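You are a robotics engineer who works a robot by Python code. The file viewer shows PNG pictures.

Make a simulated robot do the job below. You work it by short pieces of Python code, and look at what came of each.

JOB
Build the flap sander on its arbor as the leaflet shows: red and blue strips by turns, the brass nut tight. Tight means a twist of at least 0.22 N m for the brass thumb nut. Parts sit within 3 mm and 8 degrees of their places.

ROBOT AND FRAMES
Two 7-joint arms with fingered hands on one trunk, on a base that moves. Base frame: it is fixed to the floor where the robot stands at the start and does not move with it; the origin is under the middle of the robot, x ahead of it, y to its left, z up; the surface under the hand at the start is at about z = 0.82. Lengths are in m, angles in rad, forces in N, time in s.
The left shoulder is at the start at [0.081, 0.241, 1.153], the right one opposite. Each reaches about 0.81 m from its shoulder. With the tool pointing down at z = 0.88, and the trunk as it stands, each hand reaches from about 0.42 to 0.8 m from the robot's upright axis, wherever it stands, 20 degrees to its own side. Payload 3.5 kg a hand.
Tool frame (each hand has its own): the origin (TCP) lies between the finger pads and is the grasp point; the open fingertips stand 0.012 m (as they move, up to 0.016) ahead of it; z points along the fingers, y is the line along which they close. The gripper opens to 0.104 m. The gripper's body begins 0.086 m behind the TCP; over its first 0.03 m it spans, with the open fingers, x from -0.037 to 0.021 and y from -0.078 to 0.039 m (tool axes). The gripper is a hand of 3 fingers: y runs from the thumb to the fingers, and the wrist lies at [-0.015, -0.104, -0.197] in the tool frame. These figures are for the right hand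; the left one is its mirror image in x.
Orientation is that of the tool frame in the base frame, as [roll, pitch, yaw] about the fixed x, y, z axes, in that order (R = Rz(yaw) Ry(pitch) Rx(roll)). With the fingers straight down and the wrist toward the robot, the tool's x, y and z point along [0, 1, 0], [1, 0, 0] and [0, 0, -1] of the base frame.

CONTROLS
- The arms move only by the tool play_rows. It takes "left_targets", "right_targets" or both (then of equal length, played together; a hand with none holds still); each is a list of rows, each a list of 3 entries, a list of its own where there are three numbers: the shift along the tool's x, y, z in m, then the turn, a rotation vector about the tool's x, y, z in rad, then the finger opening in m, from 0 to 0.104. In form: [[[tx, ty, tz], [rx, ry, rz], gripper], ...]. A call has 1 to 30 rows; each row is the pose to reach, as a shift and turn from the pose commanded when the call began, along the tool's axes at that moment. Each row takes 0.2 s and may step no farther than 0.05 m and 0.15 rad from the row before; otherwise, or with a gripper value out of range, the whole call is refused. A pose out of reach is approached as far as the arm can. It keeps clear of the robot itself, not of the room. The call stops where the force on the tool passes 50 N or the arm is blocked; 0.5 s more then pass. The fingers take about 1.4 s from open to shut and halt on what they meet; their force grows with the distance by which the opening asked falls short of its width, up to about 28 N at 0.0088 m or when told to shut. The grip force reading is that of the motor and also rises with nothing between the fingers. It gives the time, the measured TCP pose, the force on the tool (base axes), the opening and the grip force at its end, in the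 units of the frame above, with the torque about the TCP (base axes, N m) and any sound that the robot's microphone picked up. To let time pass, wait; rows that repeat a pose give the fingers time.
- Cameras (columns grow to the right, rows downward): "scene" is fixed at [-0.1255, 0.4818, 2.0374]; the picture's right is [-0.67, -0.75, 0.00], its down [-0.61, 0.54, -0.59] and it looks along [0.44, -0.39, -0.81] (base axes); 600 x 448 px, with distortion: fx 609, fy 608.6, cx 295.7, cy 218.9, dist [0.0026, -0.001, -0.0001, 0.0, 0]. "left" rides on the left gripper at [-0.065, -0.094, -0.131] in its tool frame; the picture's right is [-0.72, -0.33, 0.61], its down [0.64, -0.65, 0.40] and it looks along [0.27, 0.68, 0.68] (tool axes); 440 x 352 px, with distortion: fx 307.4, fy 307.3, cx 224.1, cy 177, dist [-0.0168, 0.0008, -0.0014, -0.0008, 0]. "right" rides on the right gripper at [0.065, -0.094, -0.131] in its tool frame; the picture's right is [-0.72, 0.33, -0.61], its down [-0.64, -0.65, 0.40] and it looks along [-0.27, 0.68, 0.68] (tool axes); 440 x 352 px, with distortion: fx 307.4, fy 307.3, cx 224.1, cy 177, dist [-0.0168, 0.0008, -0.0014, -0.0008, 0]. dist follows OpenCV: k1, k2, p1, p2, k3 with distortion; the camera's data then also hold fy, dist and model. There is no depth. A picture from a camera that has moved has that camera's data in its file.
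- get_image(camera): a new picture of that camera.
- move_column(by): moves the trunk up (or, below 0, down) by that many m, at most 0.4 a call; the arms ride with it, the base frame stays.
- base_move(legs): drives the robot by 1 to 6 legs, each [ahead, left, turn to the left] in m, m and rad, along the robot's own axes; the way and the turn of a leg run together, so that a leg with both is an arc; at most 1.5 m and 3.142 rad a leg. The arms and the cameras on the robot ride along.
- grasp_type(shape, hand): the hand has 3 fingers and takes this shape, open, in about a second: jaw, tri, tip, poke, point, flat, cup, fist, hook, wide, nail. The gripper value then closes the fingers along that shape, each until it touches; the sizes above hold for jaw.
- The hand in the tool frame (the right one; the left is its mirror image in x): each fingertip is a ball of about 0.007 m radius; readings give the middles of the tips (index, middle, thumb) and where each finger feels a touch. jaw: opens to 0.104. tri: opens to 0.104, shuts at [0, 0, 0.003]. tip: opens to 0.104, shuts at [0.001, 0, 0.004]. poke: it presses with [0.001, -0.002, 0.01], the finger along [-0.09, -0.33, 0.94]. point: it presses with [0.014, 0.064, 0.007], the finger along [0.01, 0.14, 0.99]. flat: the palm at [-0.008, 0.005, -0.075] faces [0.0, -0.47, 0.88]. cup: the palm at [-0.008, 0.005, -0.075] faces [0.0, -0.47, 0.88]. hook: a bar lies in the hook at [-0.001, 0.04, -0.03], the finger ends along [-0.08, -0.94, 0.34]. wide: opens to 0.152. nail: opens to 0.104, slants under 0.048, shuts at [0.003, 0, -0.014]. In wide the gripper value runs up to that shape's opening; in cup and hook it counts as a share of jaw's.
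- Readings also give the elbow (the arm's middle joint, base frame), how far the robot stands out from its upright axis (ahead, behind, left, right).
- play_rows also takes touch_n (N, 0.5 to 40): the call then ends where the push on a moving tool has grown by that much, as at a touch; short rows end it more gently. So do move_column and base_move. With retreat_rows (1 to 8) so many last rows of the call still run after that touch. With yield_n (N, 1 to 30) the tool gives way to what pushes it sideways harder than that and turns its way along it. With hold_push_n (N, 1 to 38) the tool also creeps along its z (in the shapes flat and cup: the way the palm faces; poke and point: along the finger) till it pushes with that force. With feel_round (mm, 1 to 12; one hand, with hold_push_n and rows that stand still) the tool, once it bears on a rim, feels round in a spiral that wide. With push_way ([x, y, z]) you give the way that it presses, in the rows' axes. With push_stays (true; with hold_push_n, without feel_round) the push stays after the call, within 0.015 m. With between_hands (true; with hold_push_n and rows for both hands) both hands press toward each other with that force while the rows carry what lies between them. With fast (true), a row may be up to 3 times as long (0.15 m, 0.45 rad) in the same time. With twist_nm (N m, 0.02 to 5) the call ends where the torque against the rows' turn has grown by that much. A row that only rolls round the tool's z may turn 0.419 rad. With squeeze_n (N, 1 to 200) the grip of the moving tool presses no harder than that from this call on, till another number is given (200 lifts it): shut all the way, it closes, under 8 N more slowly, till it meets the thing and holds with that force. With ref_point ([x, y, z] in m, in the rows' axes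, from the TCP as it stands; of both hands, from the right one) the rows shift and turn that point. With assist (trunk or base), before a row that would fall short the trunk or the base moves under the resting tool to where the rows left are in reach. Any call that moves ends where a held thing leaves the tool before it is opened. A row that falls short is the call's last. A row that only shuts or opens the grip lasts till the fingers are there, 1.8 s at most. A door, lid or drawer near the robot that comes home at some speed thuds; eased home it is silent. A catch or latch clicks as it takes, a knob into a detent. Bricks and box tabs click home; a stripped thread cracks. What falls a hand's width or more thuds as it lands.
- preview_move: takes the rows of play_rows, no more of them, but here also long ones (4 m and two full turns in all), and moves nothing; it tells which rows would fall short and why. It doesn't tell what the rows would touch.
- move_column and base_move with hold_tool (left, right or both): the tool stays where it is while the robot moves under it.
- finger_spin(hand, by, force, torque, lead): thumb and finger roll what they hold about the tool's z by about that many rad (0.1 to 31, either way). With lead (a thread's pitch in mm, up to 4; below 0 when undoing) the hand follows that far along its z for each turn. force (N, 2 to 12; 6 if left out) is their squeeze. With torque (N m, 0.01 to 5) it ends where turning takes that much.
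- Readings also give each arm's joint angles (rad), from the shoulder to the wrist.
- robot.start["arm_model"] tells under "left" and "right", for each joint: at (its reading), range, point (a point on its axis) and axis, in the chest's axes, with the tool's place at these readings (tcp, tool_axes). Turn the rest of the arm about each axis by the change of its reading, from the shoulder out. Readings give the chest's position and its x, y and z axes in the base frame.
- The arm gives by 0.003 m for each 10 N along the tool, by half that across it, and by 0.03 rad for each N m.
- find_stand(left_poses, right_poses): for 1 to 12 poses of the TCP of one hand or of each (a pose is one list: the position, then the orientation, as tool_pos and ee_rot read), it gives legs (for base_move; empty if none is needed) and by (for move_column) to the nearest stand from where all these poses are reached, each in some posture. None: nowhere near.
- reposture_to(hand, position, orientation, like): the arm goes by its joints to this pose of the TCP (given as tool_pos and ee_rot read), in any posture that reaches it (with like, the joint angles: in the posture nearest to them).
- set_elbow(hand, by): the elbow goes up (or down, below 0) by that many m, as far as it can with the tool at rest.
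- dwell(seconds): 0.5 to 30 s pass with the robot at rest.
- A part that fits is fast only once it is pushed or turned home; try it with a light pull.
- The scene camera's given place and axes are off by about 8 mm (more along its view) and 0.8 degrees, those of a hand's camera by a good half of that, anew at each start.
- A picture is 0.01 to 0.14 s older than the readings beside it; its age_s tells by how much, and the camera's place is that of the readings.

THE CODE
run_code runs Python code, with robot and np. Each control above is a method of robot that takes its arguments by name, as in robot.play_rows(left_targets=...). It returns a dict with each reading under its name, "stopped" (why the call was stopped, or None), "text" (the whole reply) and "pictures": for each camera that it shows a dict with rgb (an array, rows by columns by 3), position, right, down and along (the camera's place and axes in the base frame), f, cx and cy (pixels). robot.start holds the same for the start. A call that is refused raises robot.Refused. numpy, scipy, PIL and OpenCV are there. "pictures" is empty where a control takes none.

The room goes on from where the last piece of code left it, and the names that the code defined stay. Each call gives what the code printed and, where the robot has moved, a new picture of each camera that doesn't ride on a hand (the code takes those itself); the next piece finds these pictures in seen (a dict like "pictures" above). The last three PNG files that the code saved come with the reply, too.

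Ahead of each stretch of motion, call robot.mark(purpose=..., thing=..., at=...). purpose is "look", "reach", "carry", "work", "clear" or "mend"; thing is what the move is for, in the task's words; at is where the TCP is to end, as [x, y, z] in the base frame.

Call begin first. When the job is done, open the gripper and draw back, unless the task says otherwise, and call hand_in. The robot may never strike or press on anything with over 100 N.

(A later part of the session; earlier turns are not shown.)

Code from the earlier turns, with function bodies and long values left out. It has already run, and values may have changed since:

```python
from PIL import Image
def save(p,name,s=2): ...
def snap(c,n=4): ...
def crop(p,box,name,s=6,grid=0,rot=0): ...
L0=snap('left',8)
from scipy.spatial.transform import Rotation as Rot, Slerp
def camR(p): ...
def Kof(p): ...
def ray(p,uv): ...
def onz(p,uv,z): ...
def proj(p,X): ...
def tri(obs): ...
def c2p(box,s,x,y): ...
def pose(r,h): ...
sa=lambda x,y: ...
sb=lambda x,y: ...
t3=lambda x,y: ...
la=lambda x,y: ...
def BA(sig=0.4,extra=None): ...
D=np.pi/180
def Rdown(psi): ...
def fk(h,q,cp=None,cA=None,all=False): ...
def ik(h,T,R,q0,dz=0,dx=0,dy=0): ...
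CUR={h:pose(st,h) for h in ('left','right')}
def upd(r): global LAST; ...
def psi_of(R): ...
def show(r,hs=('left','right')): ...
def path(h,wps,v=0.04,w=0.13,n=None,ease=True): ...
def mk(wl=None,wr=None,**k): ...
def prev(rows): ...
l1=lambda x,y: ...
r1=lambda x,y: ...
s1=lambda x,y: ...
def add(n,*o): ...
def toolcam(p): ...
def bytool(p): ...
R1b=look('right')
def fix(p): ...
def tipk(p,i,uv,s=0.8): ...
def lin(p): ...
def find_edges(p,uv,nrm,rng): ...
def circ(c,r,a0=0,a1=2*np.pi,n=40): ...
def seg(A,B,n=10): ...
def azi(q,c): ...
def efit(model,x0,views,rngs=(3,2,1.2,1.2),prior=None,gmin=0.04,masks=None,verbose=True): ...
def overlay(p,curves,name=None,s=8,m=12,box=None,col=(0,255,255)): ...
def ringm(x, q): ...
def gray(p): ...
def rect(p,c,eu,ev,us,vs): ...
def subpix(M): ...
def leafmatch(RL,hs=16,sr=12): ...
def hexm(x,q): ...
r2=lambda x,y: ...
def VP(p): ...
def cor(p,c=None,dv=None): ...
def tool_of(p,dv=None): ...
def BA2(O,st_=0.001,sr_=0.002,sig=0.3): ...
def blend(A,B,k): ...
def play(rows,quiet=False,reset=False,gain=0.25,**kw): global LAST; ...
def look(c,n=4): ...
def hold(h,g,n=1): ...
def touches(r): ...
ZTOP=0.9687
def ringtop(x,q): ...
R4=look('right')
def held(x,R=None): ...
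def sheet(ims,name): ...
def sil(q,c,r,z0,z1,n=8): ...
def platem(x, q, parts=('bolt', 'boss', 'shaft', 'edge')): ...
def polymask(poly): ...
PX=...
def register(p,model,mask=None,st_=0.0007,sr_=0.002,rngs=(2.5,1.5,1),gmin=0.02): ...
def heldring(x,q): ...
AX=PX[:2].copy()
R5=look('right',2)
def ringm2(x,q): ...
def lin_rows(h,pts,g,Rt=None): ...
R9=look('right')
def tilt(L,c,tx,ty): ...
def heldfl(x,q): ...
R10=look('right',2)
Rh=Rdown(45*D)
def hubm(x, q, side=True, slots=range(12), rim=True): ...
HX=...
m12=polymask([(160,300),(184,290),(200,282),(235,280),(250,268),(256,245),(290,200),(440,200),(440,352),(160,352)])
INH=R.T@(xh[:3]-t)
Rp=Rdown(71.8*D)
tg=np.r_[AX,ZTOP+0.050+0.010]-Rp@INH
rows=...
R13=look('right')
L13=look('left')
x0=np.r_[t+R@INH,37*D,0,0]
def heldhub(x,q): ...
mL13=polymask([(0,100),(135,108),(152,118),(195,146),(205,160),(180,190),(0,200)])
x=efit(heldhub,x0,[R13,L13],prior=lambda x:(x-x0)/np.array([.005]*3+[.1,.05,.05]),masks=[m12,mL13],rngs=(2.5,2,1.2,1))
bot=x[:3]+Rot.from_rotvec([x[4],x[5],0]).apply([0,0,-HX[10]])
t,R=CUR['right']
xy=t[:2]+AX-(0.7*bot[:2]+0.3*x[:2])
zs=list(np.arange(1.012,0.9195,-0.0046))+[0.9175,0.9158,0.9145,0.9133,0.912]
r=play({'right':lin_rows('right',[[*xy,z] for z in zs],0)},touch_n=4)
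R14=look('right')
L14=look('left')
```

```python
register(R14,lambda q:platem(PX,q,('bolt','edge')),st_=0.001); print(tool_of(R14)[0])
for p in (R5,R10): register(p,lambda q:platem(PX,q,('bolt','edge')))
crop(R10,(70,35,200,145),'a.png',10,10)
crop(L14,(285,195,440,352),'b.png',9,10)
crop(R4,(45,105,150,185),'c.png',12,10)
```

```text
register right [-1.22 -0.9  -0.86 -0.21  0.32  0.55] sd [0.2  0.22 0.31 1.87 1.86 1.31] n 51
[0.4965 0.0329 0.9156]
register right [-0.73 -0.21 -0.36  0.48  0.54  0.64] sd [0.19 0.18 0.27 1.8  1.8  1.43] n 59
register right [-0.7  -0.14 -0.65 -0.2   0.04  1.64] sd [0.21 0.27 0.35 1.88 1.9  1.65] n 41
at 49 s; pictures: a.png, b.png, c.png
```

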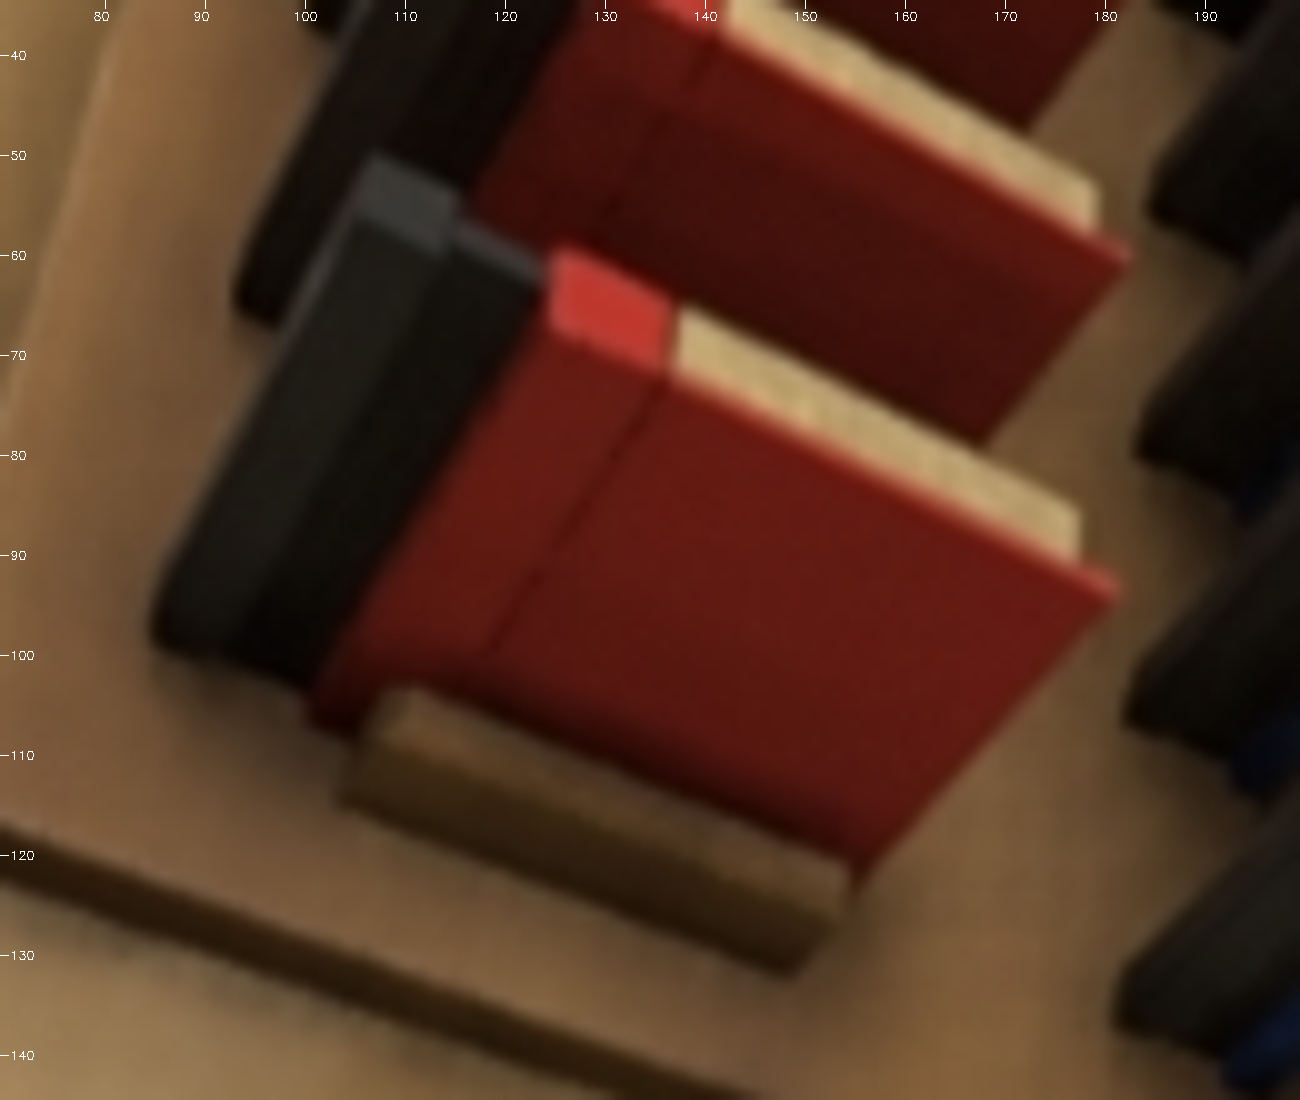

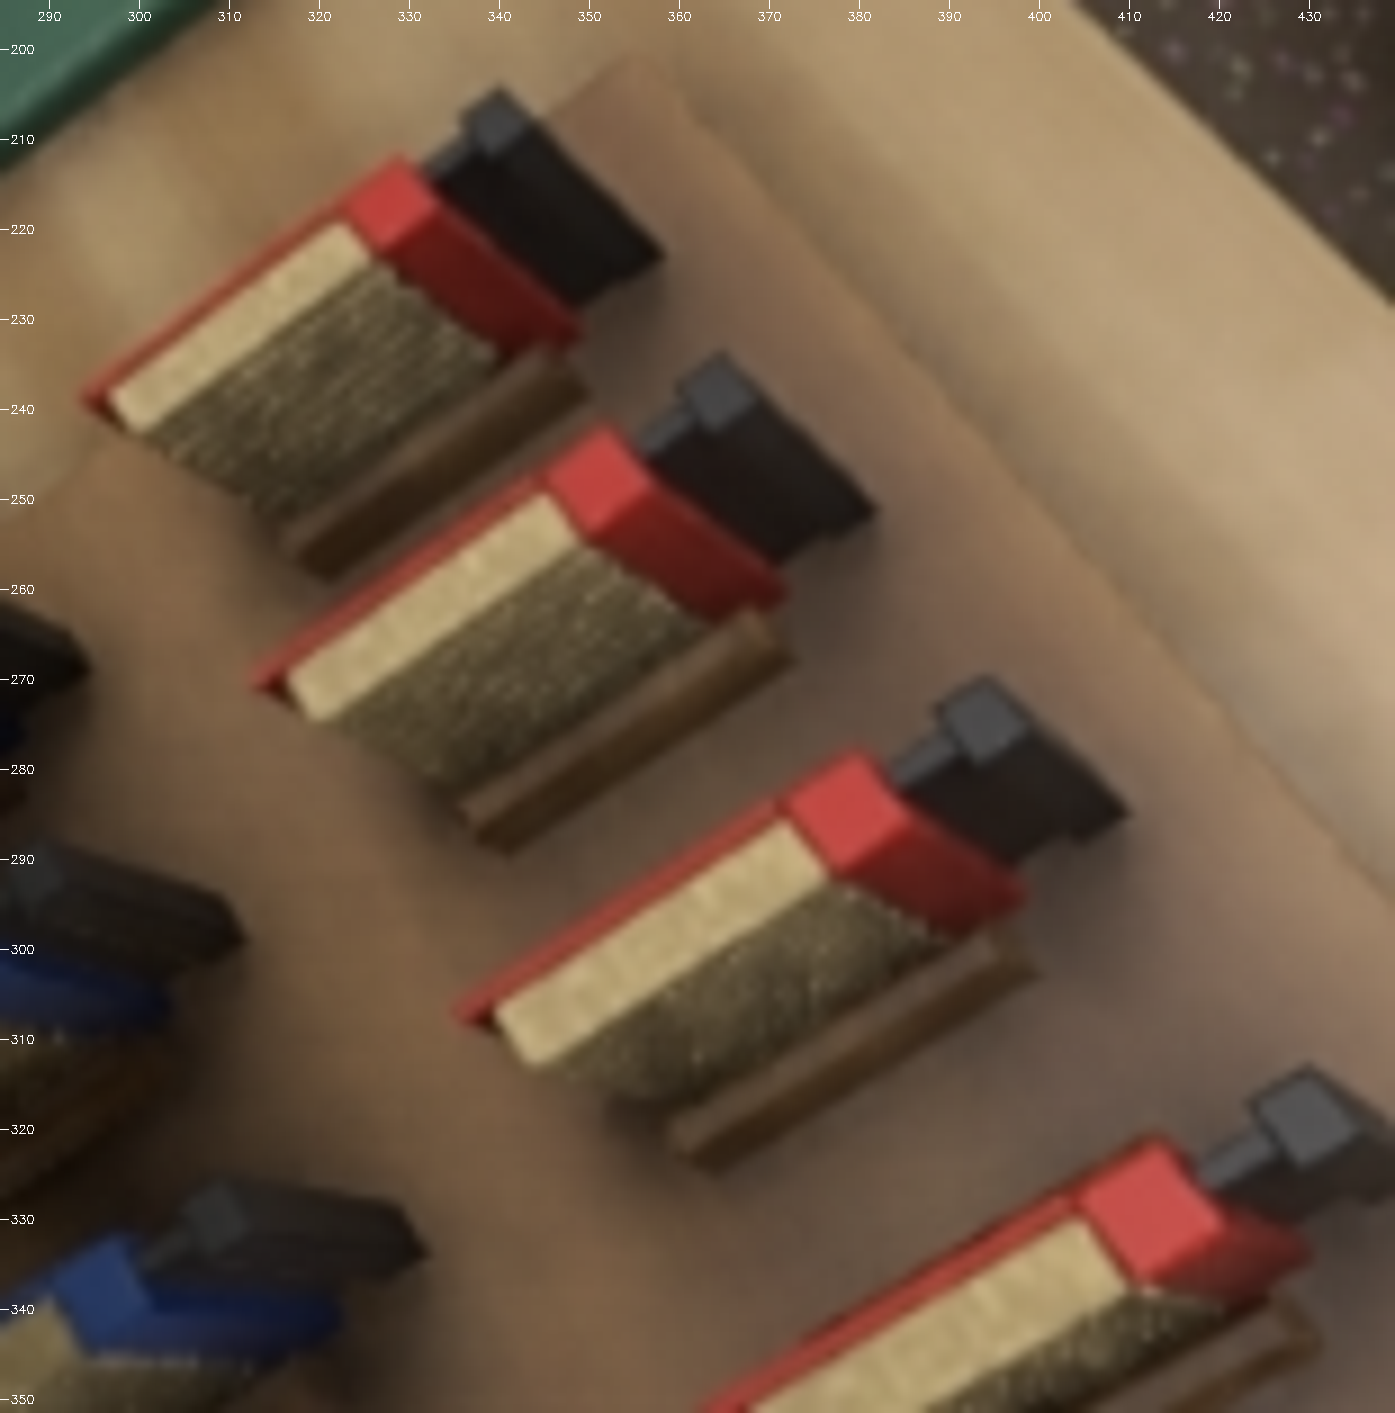

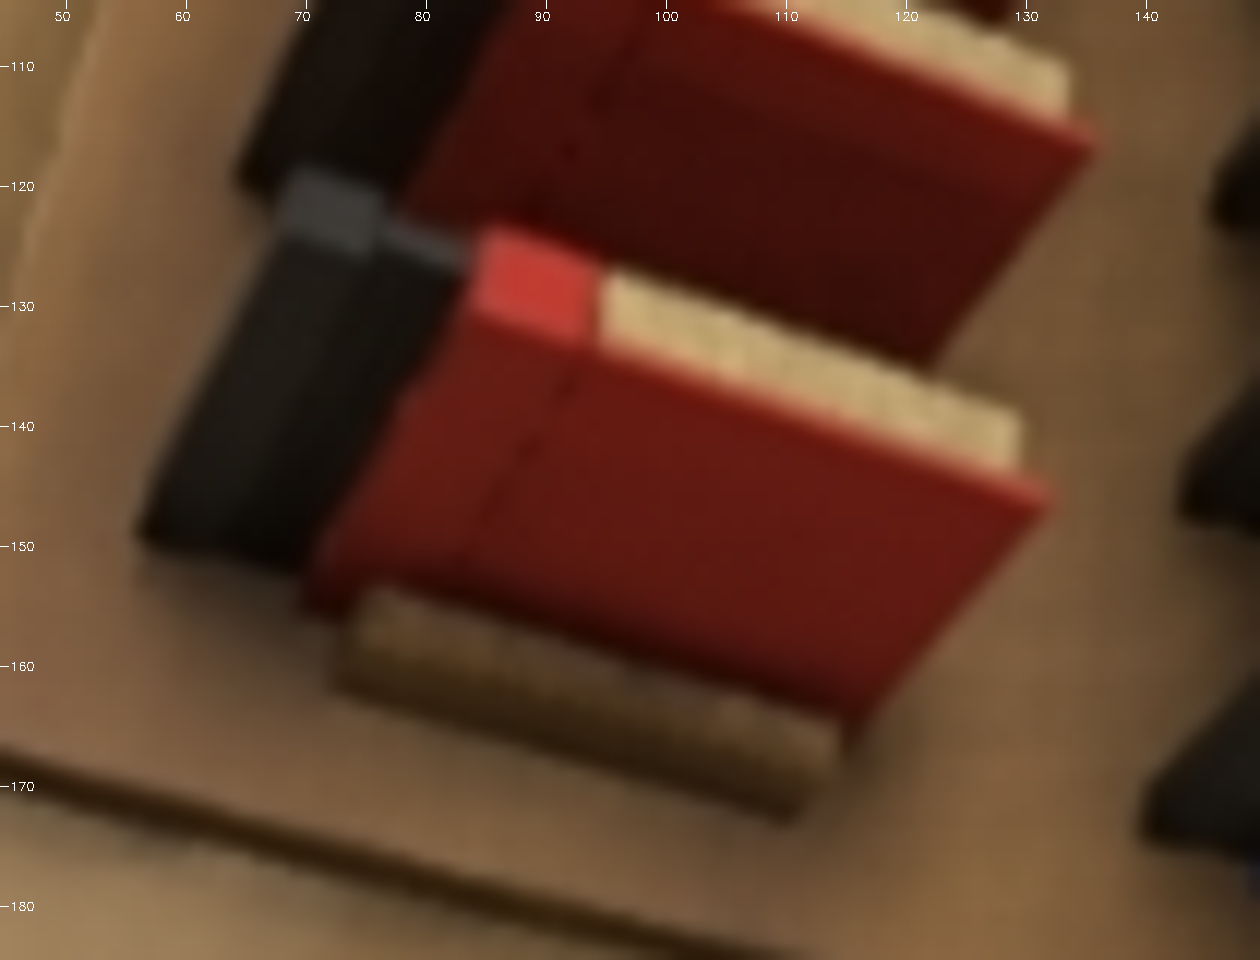

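```python
SD=np.array([.0027,.0011,.0095,.0168,.0036,.0485,.0015,.0455,.0031,.048])  # head half, neck half, u1,u2, block half, flap end, flap thick, bristle end, bristle side, H
def sboxes(d):
    hh,nh,u1,u2,bh,u3,ft,u4,bs,H=d
    return [np.array(b) for b in ([[-hh,-hh,-H],[hh,hh,0]],[[hh,-nh,-H],[u1,nh,0]],[[u1,-bh,-H],[u2,bh,0]],[[u2,-bh,-H],[u3,-bh+ft,0]],[[u2,-bh+ft,-H],[u4,bs,0]])]
def sedges(d):
    hh,nh,u1,u2,bh,u3,ft,u4,bs,H=d; E=[]
    def e(a,b,n): E.append(seg(a,b,n))
    m=.0007
    for z in(0,-H):
        e([-hh,-hh+m,z],[-hh,hh-m,z],3)
        for s in(1,-1):
            e([-hh+m,s*hh,z],[hh-m,s*hh,z],3); e([hh+m,s*nh,z],[u1-m,s*nh,z],3); e([u1+m,s*bh,z],[u2-m,s*bh,z],4)
        e([u2+m,-bh,z],[u3-m,-bh,z],8); e([u2+m,bs,z],[u4-m,bs,z],8)
    e([u1,-bh+m,0],[u1,bh-m,0],4); e([u2,-bh+ft+m,0],[u2,bs-m,0],3); e([u4,-bh+ft+m,0],[u4,bs-m,0],3); e([u2+m,-bh+ft,0],[u4-m,-bh+ft,0],8)
    for u,n_,k in((-hh,hh,10),(-hh,-hh,10),(u1,bh,10),(u1,-bh,10),(u3,-bh,10),(u4,bs,8),(u2,bh,8)): e([u,n_,-.002],[u,n_,-H+.002],k)
    return np.concatenate([a for a,b in E]),np.concatenate([b for a,b in E])
def sR(x): return Rot.from_euler('ZYX',[x[3],x[4],x[5]]).as_matrix()
def hit(o,X,boxes):
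    d=o-X; d/=np.linalg.norm(d,axis=1)[:,None]; occ=np.zeros(len(X),bool); d=np.where(np.abs(d)<1e-9,1e-9,d)
    for b in boxes:
        t1=(b[0]+5e-5-X)/d;t2=(b[1]-5e-5-X)/d; tn=np.minimum(t1,t2).max(1);tf=np.maximum(t1,t2).min(1); occ|=(tf>np.maximum(tn,0))
    return occ
def svis(x,q,d=None,others=(),zmin=None,occl=None):
    d=SD if d is None else d; X,T=sedges(d); R=sR(x); o=R.T@(q['position']-x[:3]); v=~hit(o,X,sboxes(d)); W=X@R.T+x[:3]
    for y in others: Ry=sR(y); v&=~hit(Ry.T@(q['position']-y[:3]),(W-y[:3])@Ry,sboxes(d))
    if zmin is not None: v&=(W[:,2]>zmin)|(X[:,0]<d[2])
    if occl is not None: v&=~occl(W,q)
    return v
def stripm(x,vis,d=None):
    X,T=sedges(SD if d is None else d); R=sR(x); return [((X@R.T+x[:3])[vis],(T@R.T)[vis])]
th=7.05*D; eu=np.array([np.cos(th),np.sin(th),0]); en=np.array([-eu[1],eu[0],0])
xs=np.r_[np.array([0.4286,0.1516,0.8741])-0.0131*eu,th,0,0]
VS=[R4,R5,R10,R14,L14,R1b]; Q=[cor(p) for p in VS]; key=lambda q:tuple(np.round(q['position'],6))
for it in range(2):
    VI={key(q):svis(xs,q,zmin=0.838,others=[np.r_[xs[:3]+.0369*en,xs[3:]]]) for q in Q}
    x0=np.r_[xs,SD]
    x=efit(lambda x,q:stripm(x[:6],VI[key(q)],x[6:]),x0,VS,prior=lambda x:(x-x0)/np.array([.003]*3+[.05]*3+[.001]*10),rngs=(3,2,1.2,1) if it==0 else (1.2,1),gmin=0.03)
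    xs=x[:6];SD=x[6:]
sheet([overlay(p,stripm(xs,VI[key(cor(p))]),s=8,m=6) for p in(R10,L14,R4)],'a.png'); print(SD*1e3)
```

```text
fit [ 0.4142  0.1492  0.8754  0.1328  0.0044 -0.0091  0.0029  0.0015  0.0099  0.0193  0.0036  0.0485  0.0001  0.0469  0.0034  0.0481] n 532 mad 0.25
fit [ 0.4142  0.1492  0.8754  0.1328  0.0049 -0.0089  0.0029  0.0015  0.01    0.0193  0.0036  0.0485  0.0001  0.0469  0.0034  0.0481] n 535 mad 0.25
[ 2.8736  1.472   9.9745 19.3527  3.5751 48.5013  0.0805 46.9285  3.4001 48.1311]
at 49 s; pictures: a.png
```

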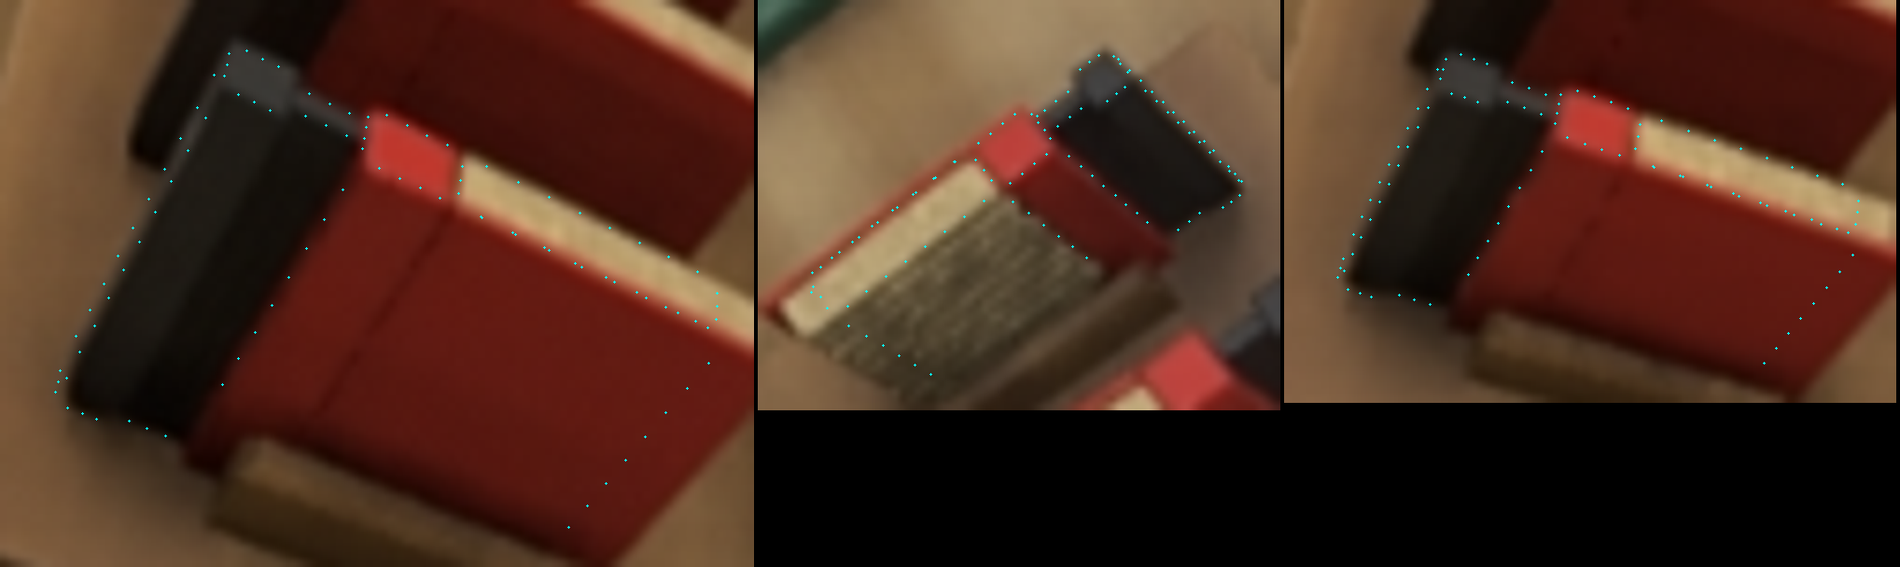

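```python
SD=np.array([.0028,.0012,.0100,.0190,.004,.056,.0015,.0535,.0034,.048])
for it in range(2):
    VI={key(q):svis(xs,q,zmin=0.838,others=[np.r_[xs[:3]+.0369*en,xs[3:]]]) for q in Q}
    x0=np.r_[xs,SD]
    x=efit(lambda x,q:stripm(x[:6],VI[key(q)],x[6:]),x0,VS,prior=lambda x:(x-x0)/np.array([.003]*3+[.05]*3+[.001]*6+[.00002]+[.001]*3),rngs=(2.5,1.5,1.2,1) if it==0 else (1,1),gmin=0.03)
    xs=x[:6];SD=x[6:]
sheet([overlay(p,stripm(xs,VI[key(cor(p))]),s=8,m=6) for p in(R10,L14,R4)],'a.png'); print(SD*1e3)
def gam(a,g=0.55): return (255*(a/255.)**g).astype(np.uint8)
ims=[gam(rect(p,xs[:3]+off*en,eu,np.array([0,0,1.]),np.arange(-.01,.062,.00012),np.arange(.008,-.056,-.00012))) for p,off in((R10,-.0028),(R14,-.0028),(L14,.0028))]
sheet(ims,'b.png')
```

```text
fit [ 0.4142  0.1491  0.8753  0.122   0.0054 -0.0074  0.0029  0.0014  0.0099  0.0193  0.0039  0.0553  0.0015  0.0521  0.0038  0.0481] n 592 mad 0.26
fit [ 0.4142  0.1491  0.8754  0.1227  0.0069 -0.007   0.0029  0.0014  0.0099  0.0193  0.0039  0.0553  0.0015  0.052   0.0038  0.0481] n 575 mad 0.25
[ 2.8813  1.4492  9.8859 19.2853  3.893  55.3369  1.4978 52.0461  3.8267 48.1477]
at 49 s; pictures: a.png, b.png
```

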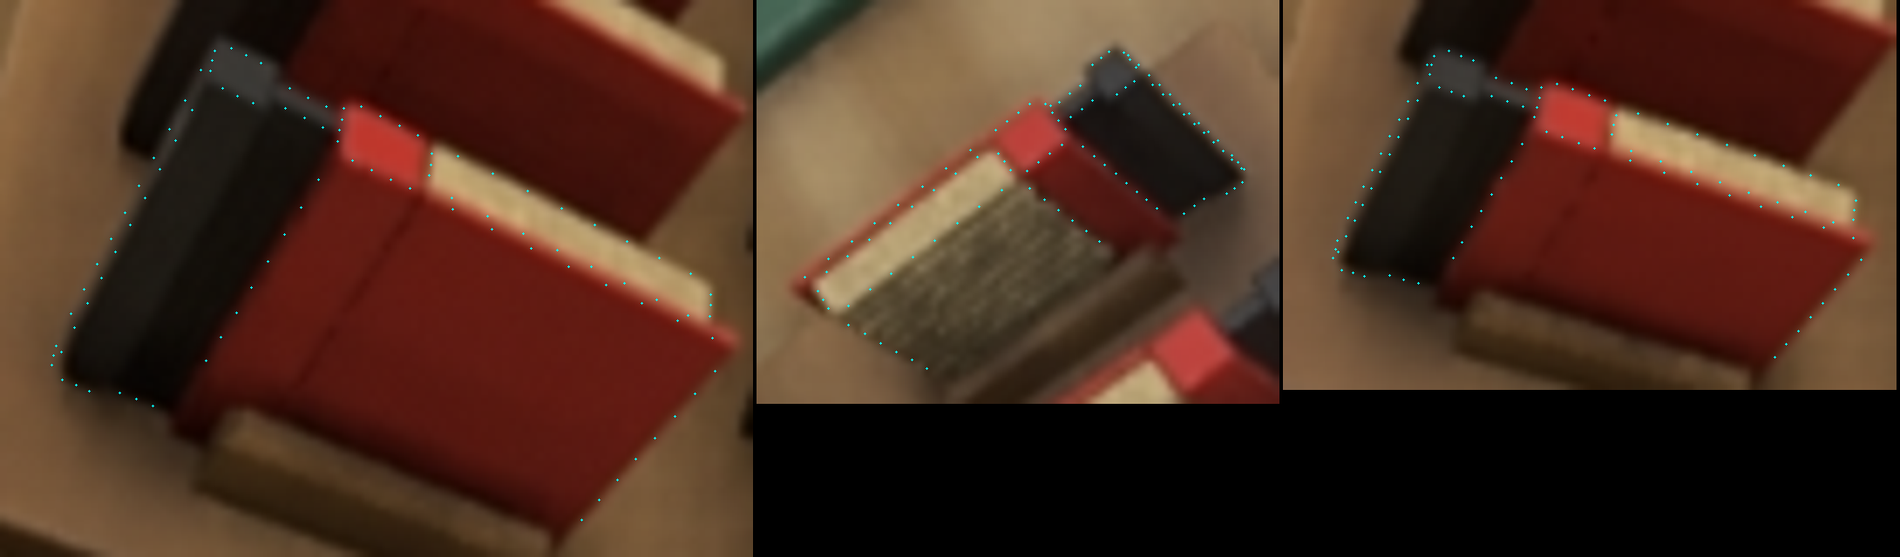

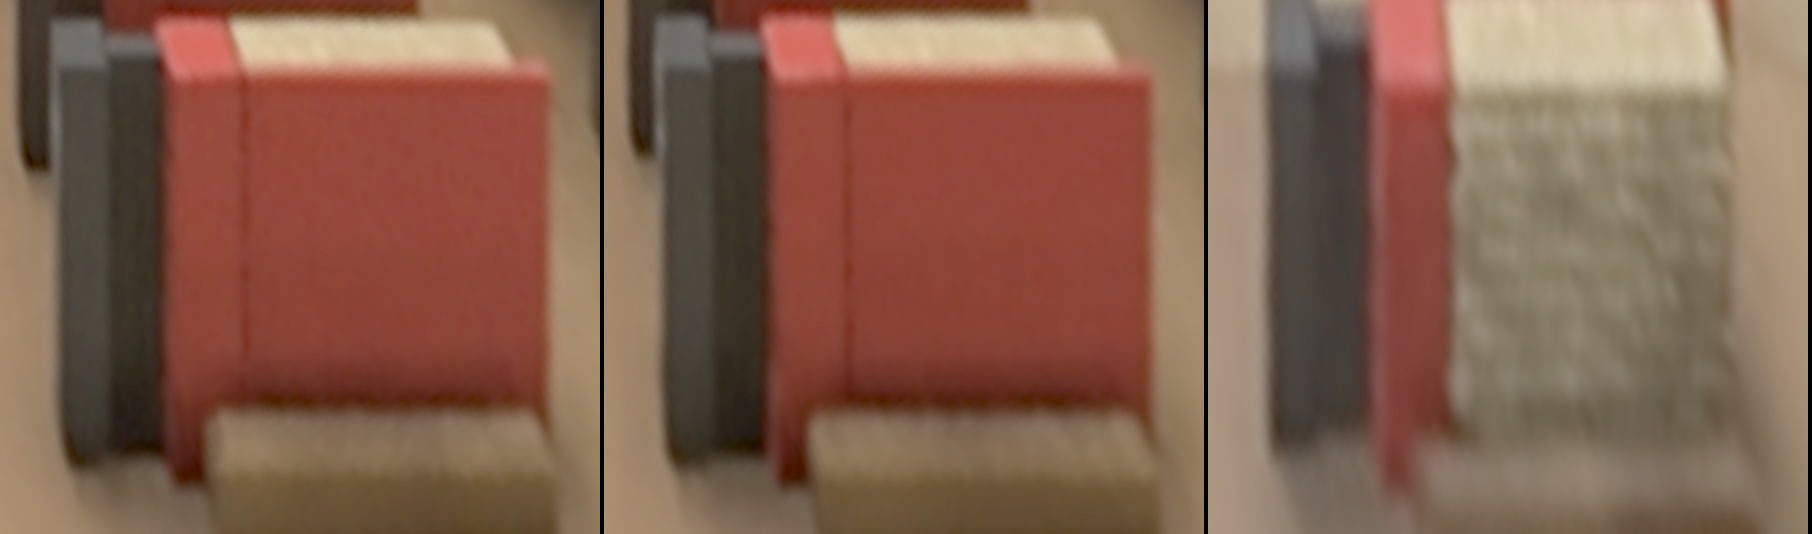

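```python
SD=np.array([.0028,.0013,.0099,.0193,.0039,.0553,.0015,.0521,.0037,.0485])
RK={}
base={'r':xs[:3].copy(),'b':xs[:3]+0.0875*eu}
for c in 'rb':
    for k in range(6): RK[c+str(k+1)]=np.r_[base[c]+0.0369*k*en,th,0,0]
mR_open=polymask([(165,352),(160,300),(200,280),(245,270),(238,215),(205,215),(215,180),(260,128),(325,98),(440,110),(440,352)])
mL_open=polymask([(0,140),(115,105),(150,115),(200,145),(225,175),(247,205),(240,222),(228,232),(215,250),(272,255),(305,320),(305,352),(0,352)])
def fitstrip(x0,views,masks,others=(),zmin=None,sig=(.003,.003,.003,.05,.02,.02),rngs=(2.5,1.5,1,1),verbose=True,occl=None):
    VI={key(cor(p)):svis(x0,cor(p),zmin=zmin,others=others,occl=occl) for p in views}
    return efit(lambda x,q:stripm(x,VI[key(q)]),x0,views,prior=lambda x:(x-x0)/np.array(sig)*0.3,rngs=rngs,gmin=0.03,masks=masks,verbose=verbose)
for k in RK:
    print(k,end=' '); RK[k]=fitstrip(RK[k],[R4,R9,L14,L0],[mR_open,mR_open,mL_open,mL_open],[v for kk,v in RK.items() if kk!=k],0.838,sig=(.003,.003,.001,.03,.01,.01))
ims=[]
for p in (R4,L0):
    ims.append(overlay(p,[stripm(RK[k],svis(RK[k],cor(p),others=[v for kk,v in RK.items() if kk!=k],zmin=.838))[0] for k in RK],s=5,m=4))
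sheet(ims,'a.png')
```

```text
r1 fit [ 0.4142  0.1491  0.8754  0.1263  0.0023 -0.0031] n 363 mad 0.24
r2 fit [ 0.4098  0.1861  0.8752  0.1289  0.0003 -0.0009] n 380 mad 0.23
r3 fit [ 0.4054  0.223   0.875   0.1275  0.0017 -0.0073] n 378 mad 0.27
r4 fit [ 0.4011  0.26    0.8747  0.1272 -0.0005 -0.0007] n 333 mad 0.31
r5 fit [ 0.3966  0.2977  0.8738  0.1123 -0.0077  0.0034] n 264 mad 0.22
r6 fit [ 0.3922  0.335   0.8733  0.1105 -0.0097 -0.0002] n 193 mad 0.19
b1 fit [ 0.5     0.1598  0.8751  0.1188 -0.0005 -0.0055] n 286 mad 0.22
b2 fit [ 0.4956  0.1967  0.8751  0.1249 -0.0023 -0.0048] n 286 mad 0.18
b3 fit [ 0.4911  0.2334  0.8752  0.1219 -0.0058 -0.0041] n 264 mad 0.21
b4 fit [ 0.4869  0.2706  0.8748  0.1233 -0.0066 -0.0016] n 260 mad 0.19
b5 fit [ 0.4824  0.3078  0.8741  0.1188 -0.0116  0.0009] n 245 mad 0.22
b6 fit [ 0.4773  0.3456  0.8734  0.0729 -0.0362 -0.0075] n 190 mad 0.28
at 49 s; pictures: a.png
```

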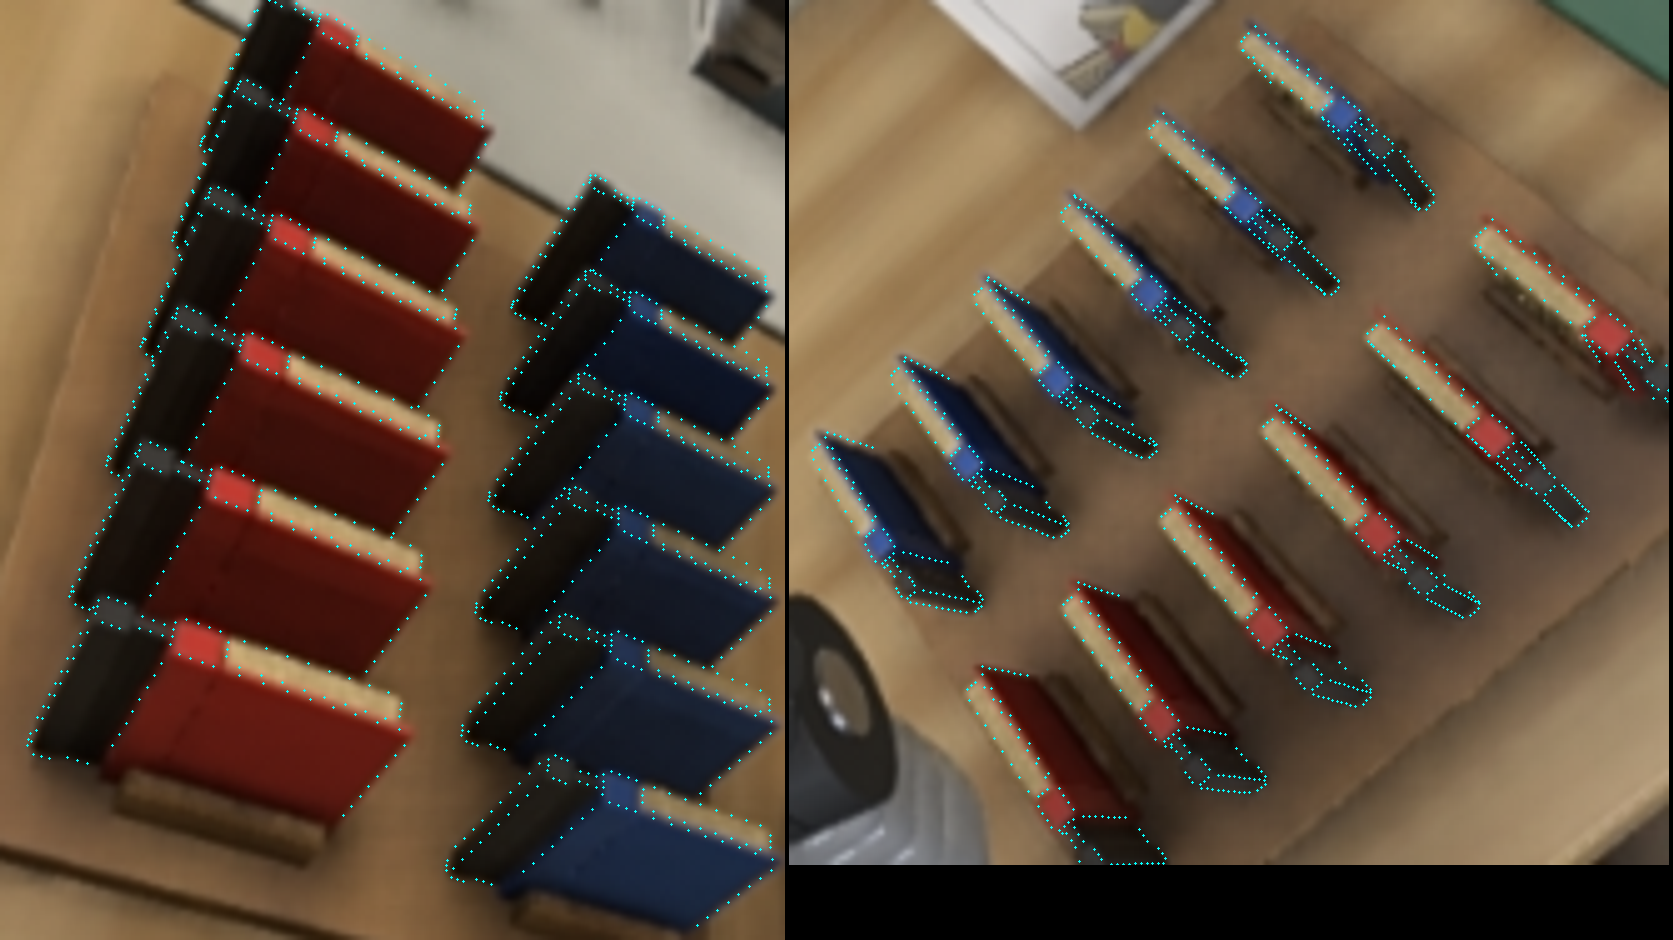

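```python
th=6.95*D; eu=np.array([np.cos(th),np.sin(th),0]); en=np.array([-eu[1],eu[0],0])
for c,o in (('r',0),('b',0.0865)):
    for k in range(6): RK[c+str(k+1)]=np.r_[np.array([0.4142,0.1491,0.8752])+o*eu+0.0371*k*en,th,0,0]
UG=0.036; DG=0.0055     # grip: along the strip, and TCP below its top
Rk=Rdown(th-90*D)
def pickpos(k): return RK[k][:3]+UG*eu-[0,0,DG]
CUR['right']=tool_of(R14); t,R=CUR['right']
robot.mark(purpose='clear',thing='slotted hub',at=[0.535,-0.11,0.952])
r=play({'right':hold('right',0.072)},quiet=True)
robot.mark(purpose='reach',thing='red strip',at=pickpos('r1').tolist())
pp=pickpos('r1')
rows=mk([(pp+[0.002,0.02,0.075],Rk,0.021),(pp+[0,0,0.028],Rk,0.021)],[(t+[0,0,0.05],Rp,0.072),(t+[0,-0.006,0.078],Rp,0.072),((0.515,-0.05,0.995),Rp,0.072),((0.535,-0.11,0.952),Rp,0.072)],v=0.028)
r=play(rows); print(r['left_fingertips'])
R15=look('right');L15=look('left')
register(R15,lambda q:platem(PX,q,('bolt','edge')),mR_open); register(L15,lambda q:platem(PX,q,('bolt','edge')),mL_open)
HP=np.array([*AX,0.925,th])
hubp=lambda x,q,**k: hubm(np.r_[x[:4],HX[4:]],q,**k)
overlay(R15,hubp(HP,cor(R15)),'a.png',s=3,box=(0,0,440,352))
overlay(L15,hubp(HP,cor(L15))+stripm(RK['r1'],svis(RK['r1'],cor(L15),zmin=.838)),'b.png',s=3,box=(0,0,440,352));
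```

```text
left meas-pred mm [ 0.3 -1.7  1. ] mrad [-5.8  1.3  1.7] CUR [0.45  0.153 0.898]
right meas-pred mm [ 1.1 -1.7  1.8] mrad [2.4 2.4 1.1] CUR [ 0.5353 -0.1104  0.9525]
t 52.3 stopped None
  left [0.4502 0.1518 0.8987] psi -83.0 z [-0.0013 -0.0058 -1.    ] F [0.9, -0.8, -0.4] M [0.05, 0.0, 0.01] w 0.0222 g 0.2
  right [ 0.5361 -0.1117  0.9538] psi 71.9 z [-0.0024  0.0024 -1.    ] F [-0.3, 0.7, 0.6] M [-0.01, -0.07, -0.01] w 0.0717 g 0.0
   left joints allow a turn about the tool's z of: [2.793, -2.967] | right joints allow a turn about the tool's z of: [3.665, -2.269]
[[-0.0059, 0.017, 0.004], [0.0109, 0.0181, 0.0034], [0.0005, -0.0191, 0.0025]]
register right [-0.53 -0.94 -0.33  0.09  1.79  0.9 ] sd [0.33 0.37 0.46 1.69 1.71 1.42] n 71
register left [ 0.09 -0.32  0.22 -0.06  0.09  0.38] sd [0.31 0.45 0.5  1.68 1.96 1.7 ] n 34
at 52 s; pictures: scene, a.png, b.png
```

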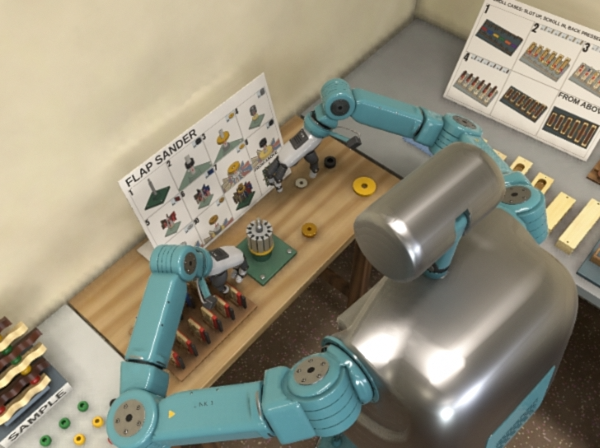

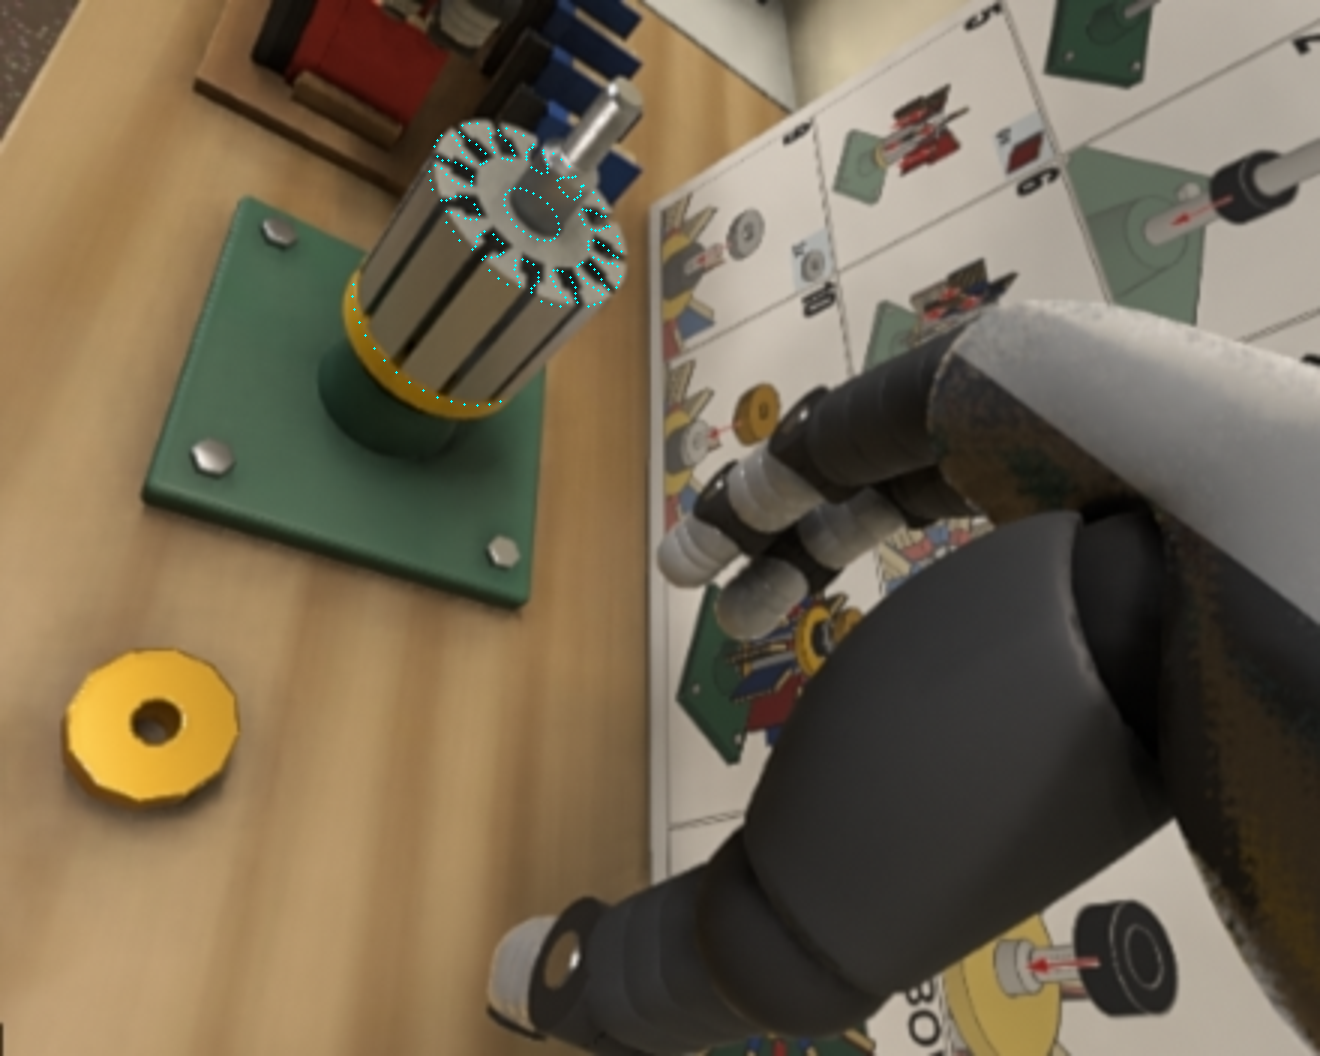

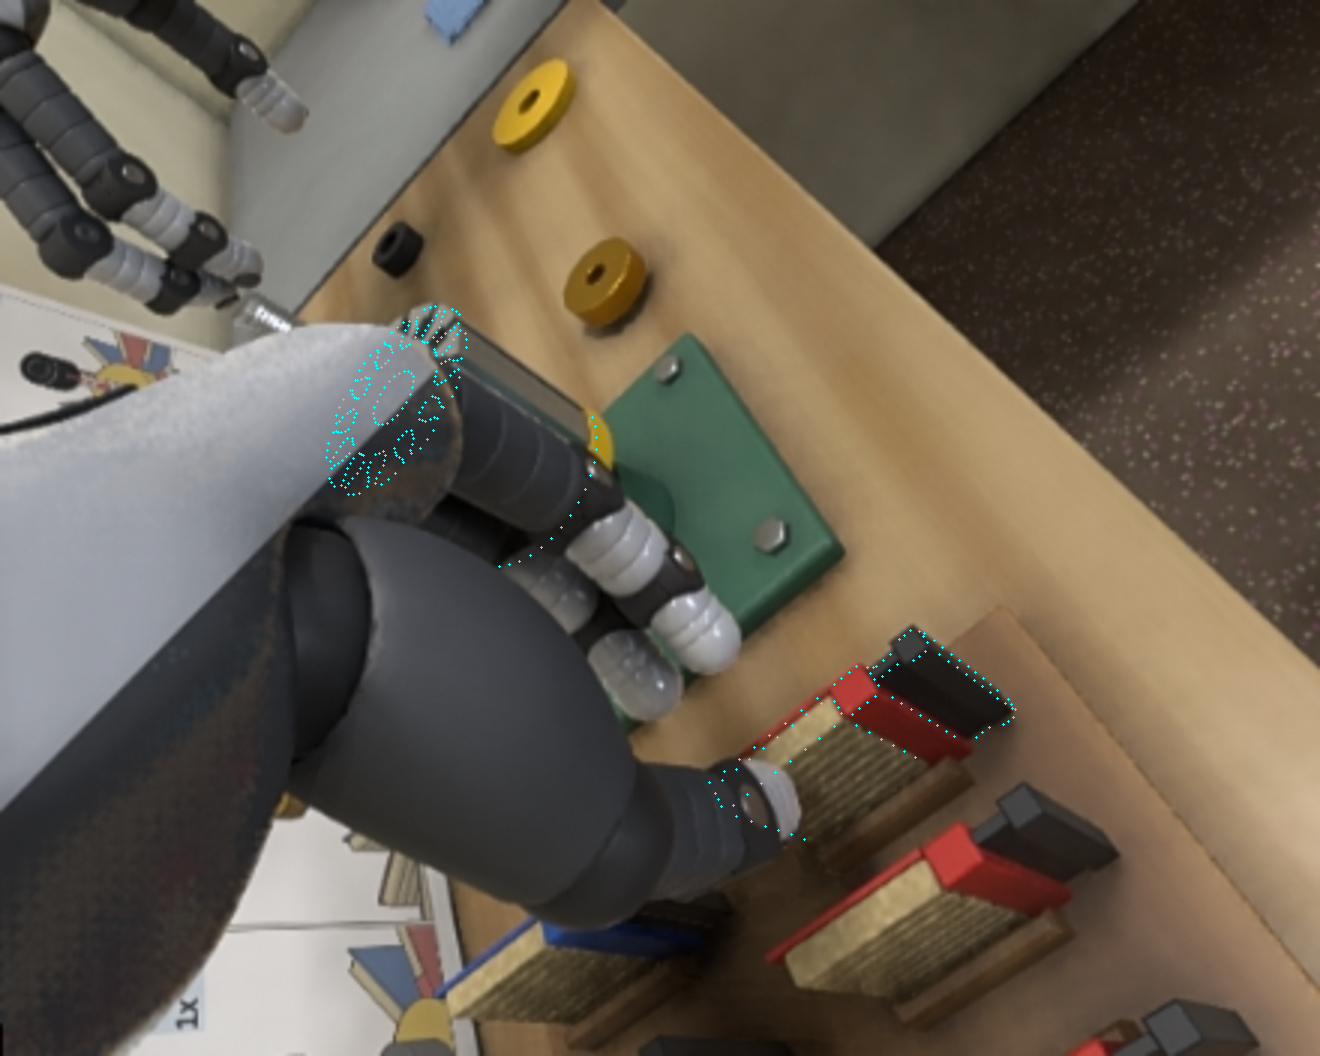

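```python
def tool_ray(p,uv,xpl):
    t,R=tool_of(p); q=cor(p); o=R.T@(q['position']-t); d=R.T@ray(q,uv); return o+d*(xpl-o[0])/d[0]
print('thumb IP',[tool_ray(L15,t3(752,800),x) for x in(-.008,-.010)])
print('index DIP',tool_ray(L15,t3(680,557),-.013),'PIP',tool_ray(L15,t3(597,470),-.015))
print('thumb mid',tool_ray(L15,t3(690,825),0),tool_ray(L15,t3(600,840),0))
def arbor_occl(W,q,r=0.0085):
    o=q['position']; d=W-o; a=(d[:,:2]**2).sum(1); s=((AX-o[:2])*d[:,:2]).sum(1)/a; P_=o+d*s[:,None]
    return (np.linalg.norm(P_[:,:2]-AX,axis=1)<r)&(s<1)&(P_[:,2]<ZTOP+0.003)
def hubvis(x,q,strips=()):
    L=hubp(x,q); W=np.concatenate([l[0] for l in L]); v=~arbor_occl(W,q); v&=np.linalg.norm(W[:,:2]-x[:2],axis=1)>0.012
    for y in strips:
        Ry=sR(y); v&=~hit(Ry.T@(q['position']-y[:3]),(W-y[:3])@Ry,[b+np.array([[-.0008]*3,[.0008]*3]) for b in sboxes(SD)])
    return v
def hubv(x,q,v):
    L=hubp(x,q); return [(np.concatenate([l[0] for l in L])[v],np.concatenate([l[1] for l in L])[v])]
def fithub(x0,views,masks,strips=(),sig=(.002,.002,.002,.1),rngs=(2,1.3,1,1),verbose=True):
    VI={key(cor(p)):hubvis(x0,cor(p),strips) for p in views}
    return efit(lambda x,q:hubv(x,q,VI[key(q)]),x0,views,prior=lambda x:(x-x0)/np.array(sig)*.3,rngs=rngs,masks=masks,verbose=verbose)
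HP=fithub(HP,[R15],[mR_open]); print(HP[3]/D)
overlay(R15,hubv(HP,cor(R15),hubvis(HP,cor(R15))),'a.png',s=10)
x=fitstrip(RK['r1'],[L15],[mL_open],zmin=.838,sig=(.003,.003,.0002,.03,.005,.005)); print(x-RK['r1'])
```

```text
thumb IP [array([-0.008 , -0.0265, -0.0146]), array([-0.01  , -0.0289, -0.019 ])]
index DIP [-0.013   0.0299 -0.0073] PIP [-0.015   0.0397 -0.0304]
thumb mid [ 0.     -0.0273 -0.0217] [ 0.     -0.0346 -0.0455]
fit [0.4989 0.0311 0.9261 0.1307] n 203 mad 0.12
7.489264383308738
fit [ 0.4146  0.1483  0.8751  0.1411  0.0012 -0.0022] n 86 mad 0.22
[ 0.0004 -0.0008 -0.0001  0.0198  0.0012 -0.0022]
at 52 s; pictures: a.png
```

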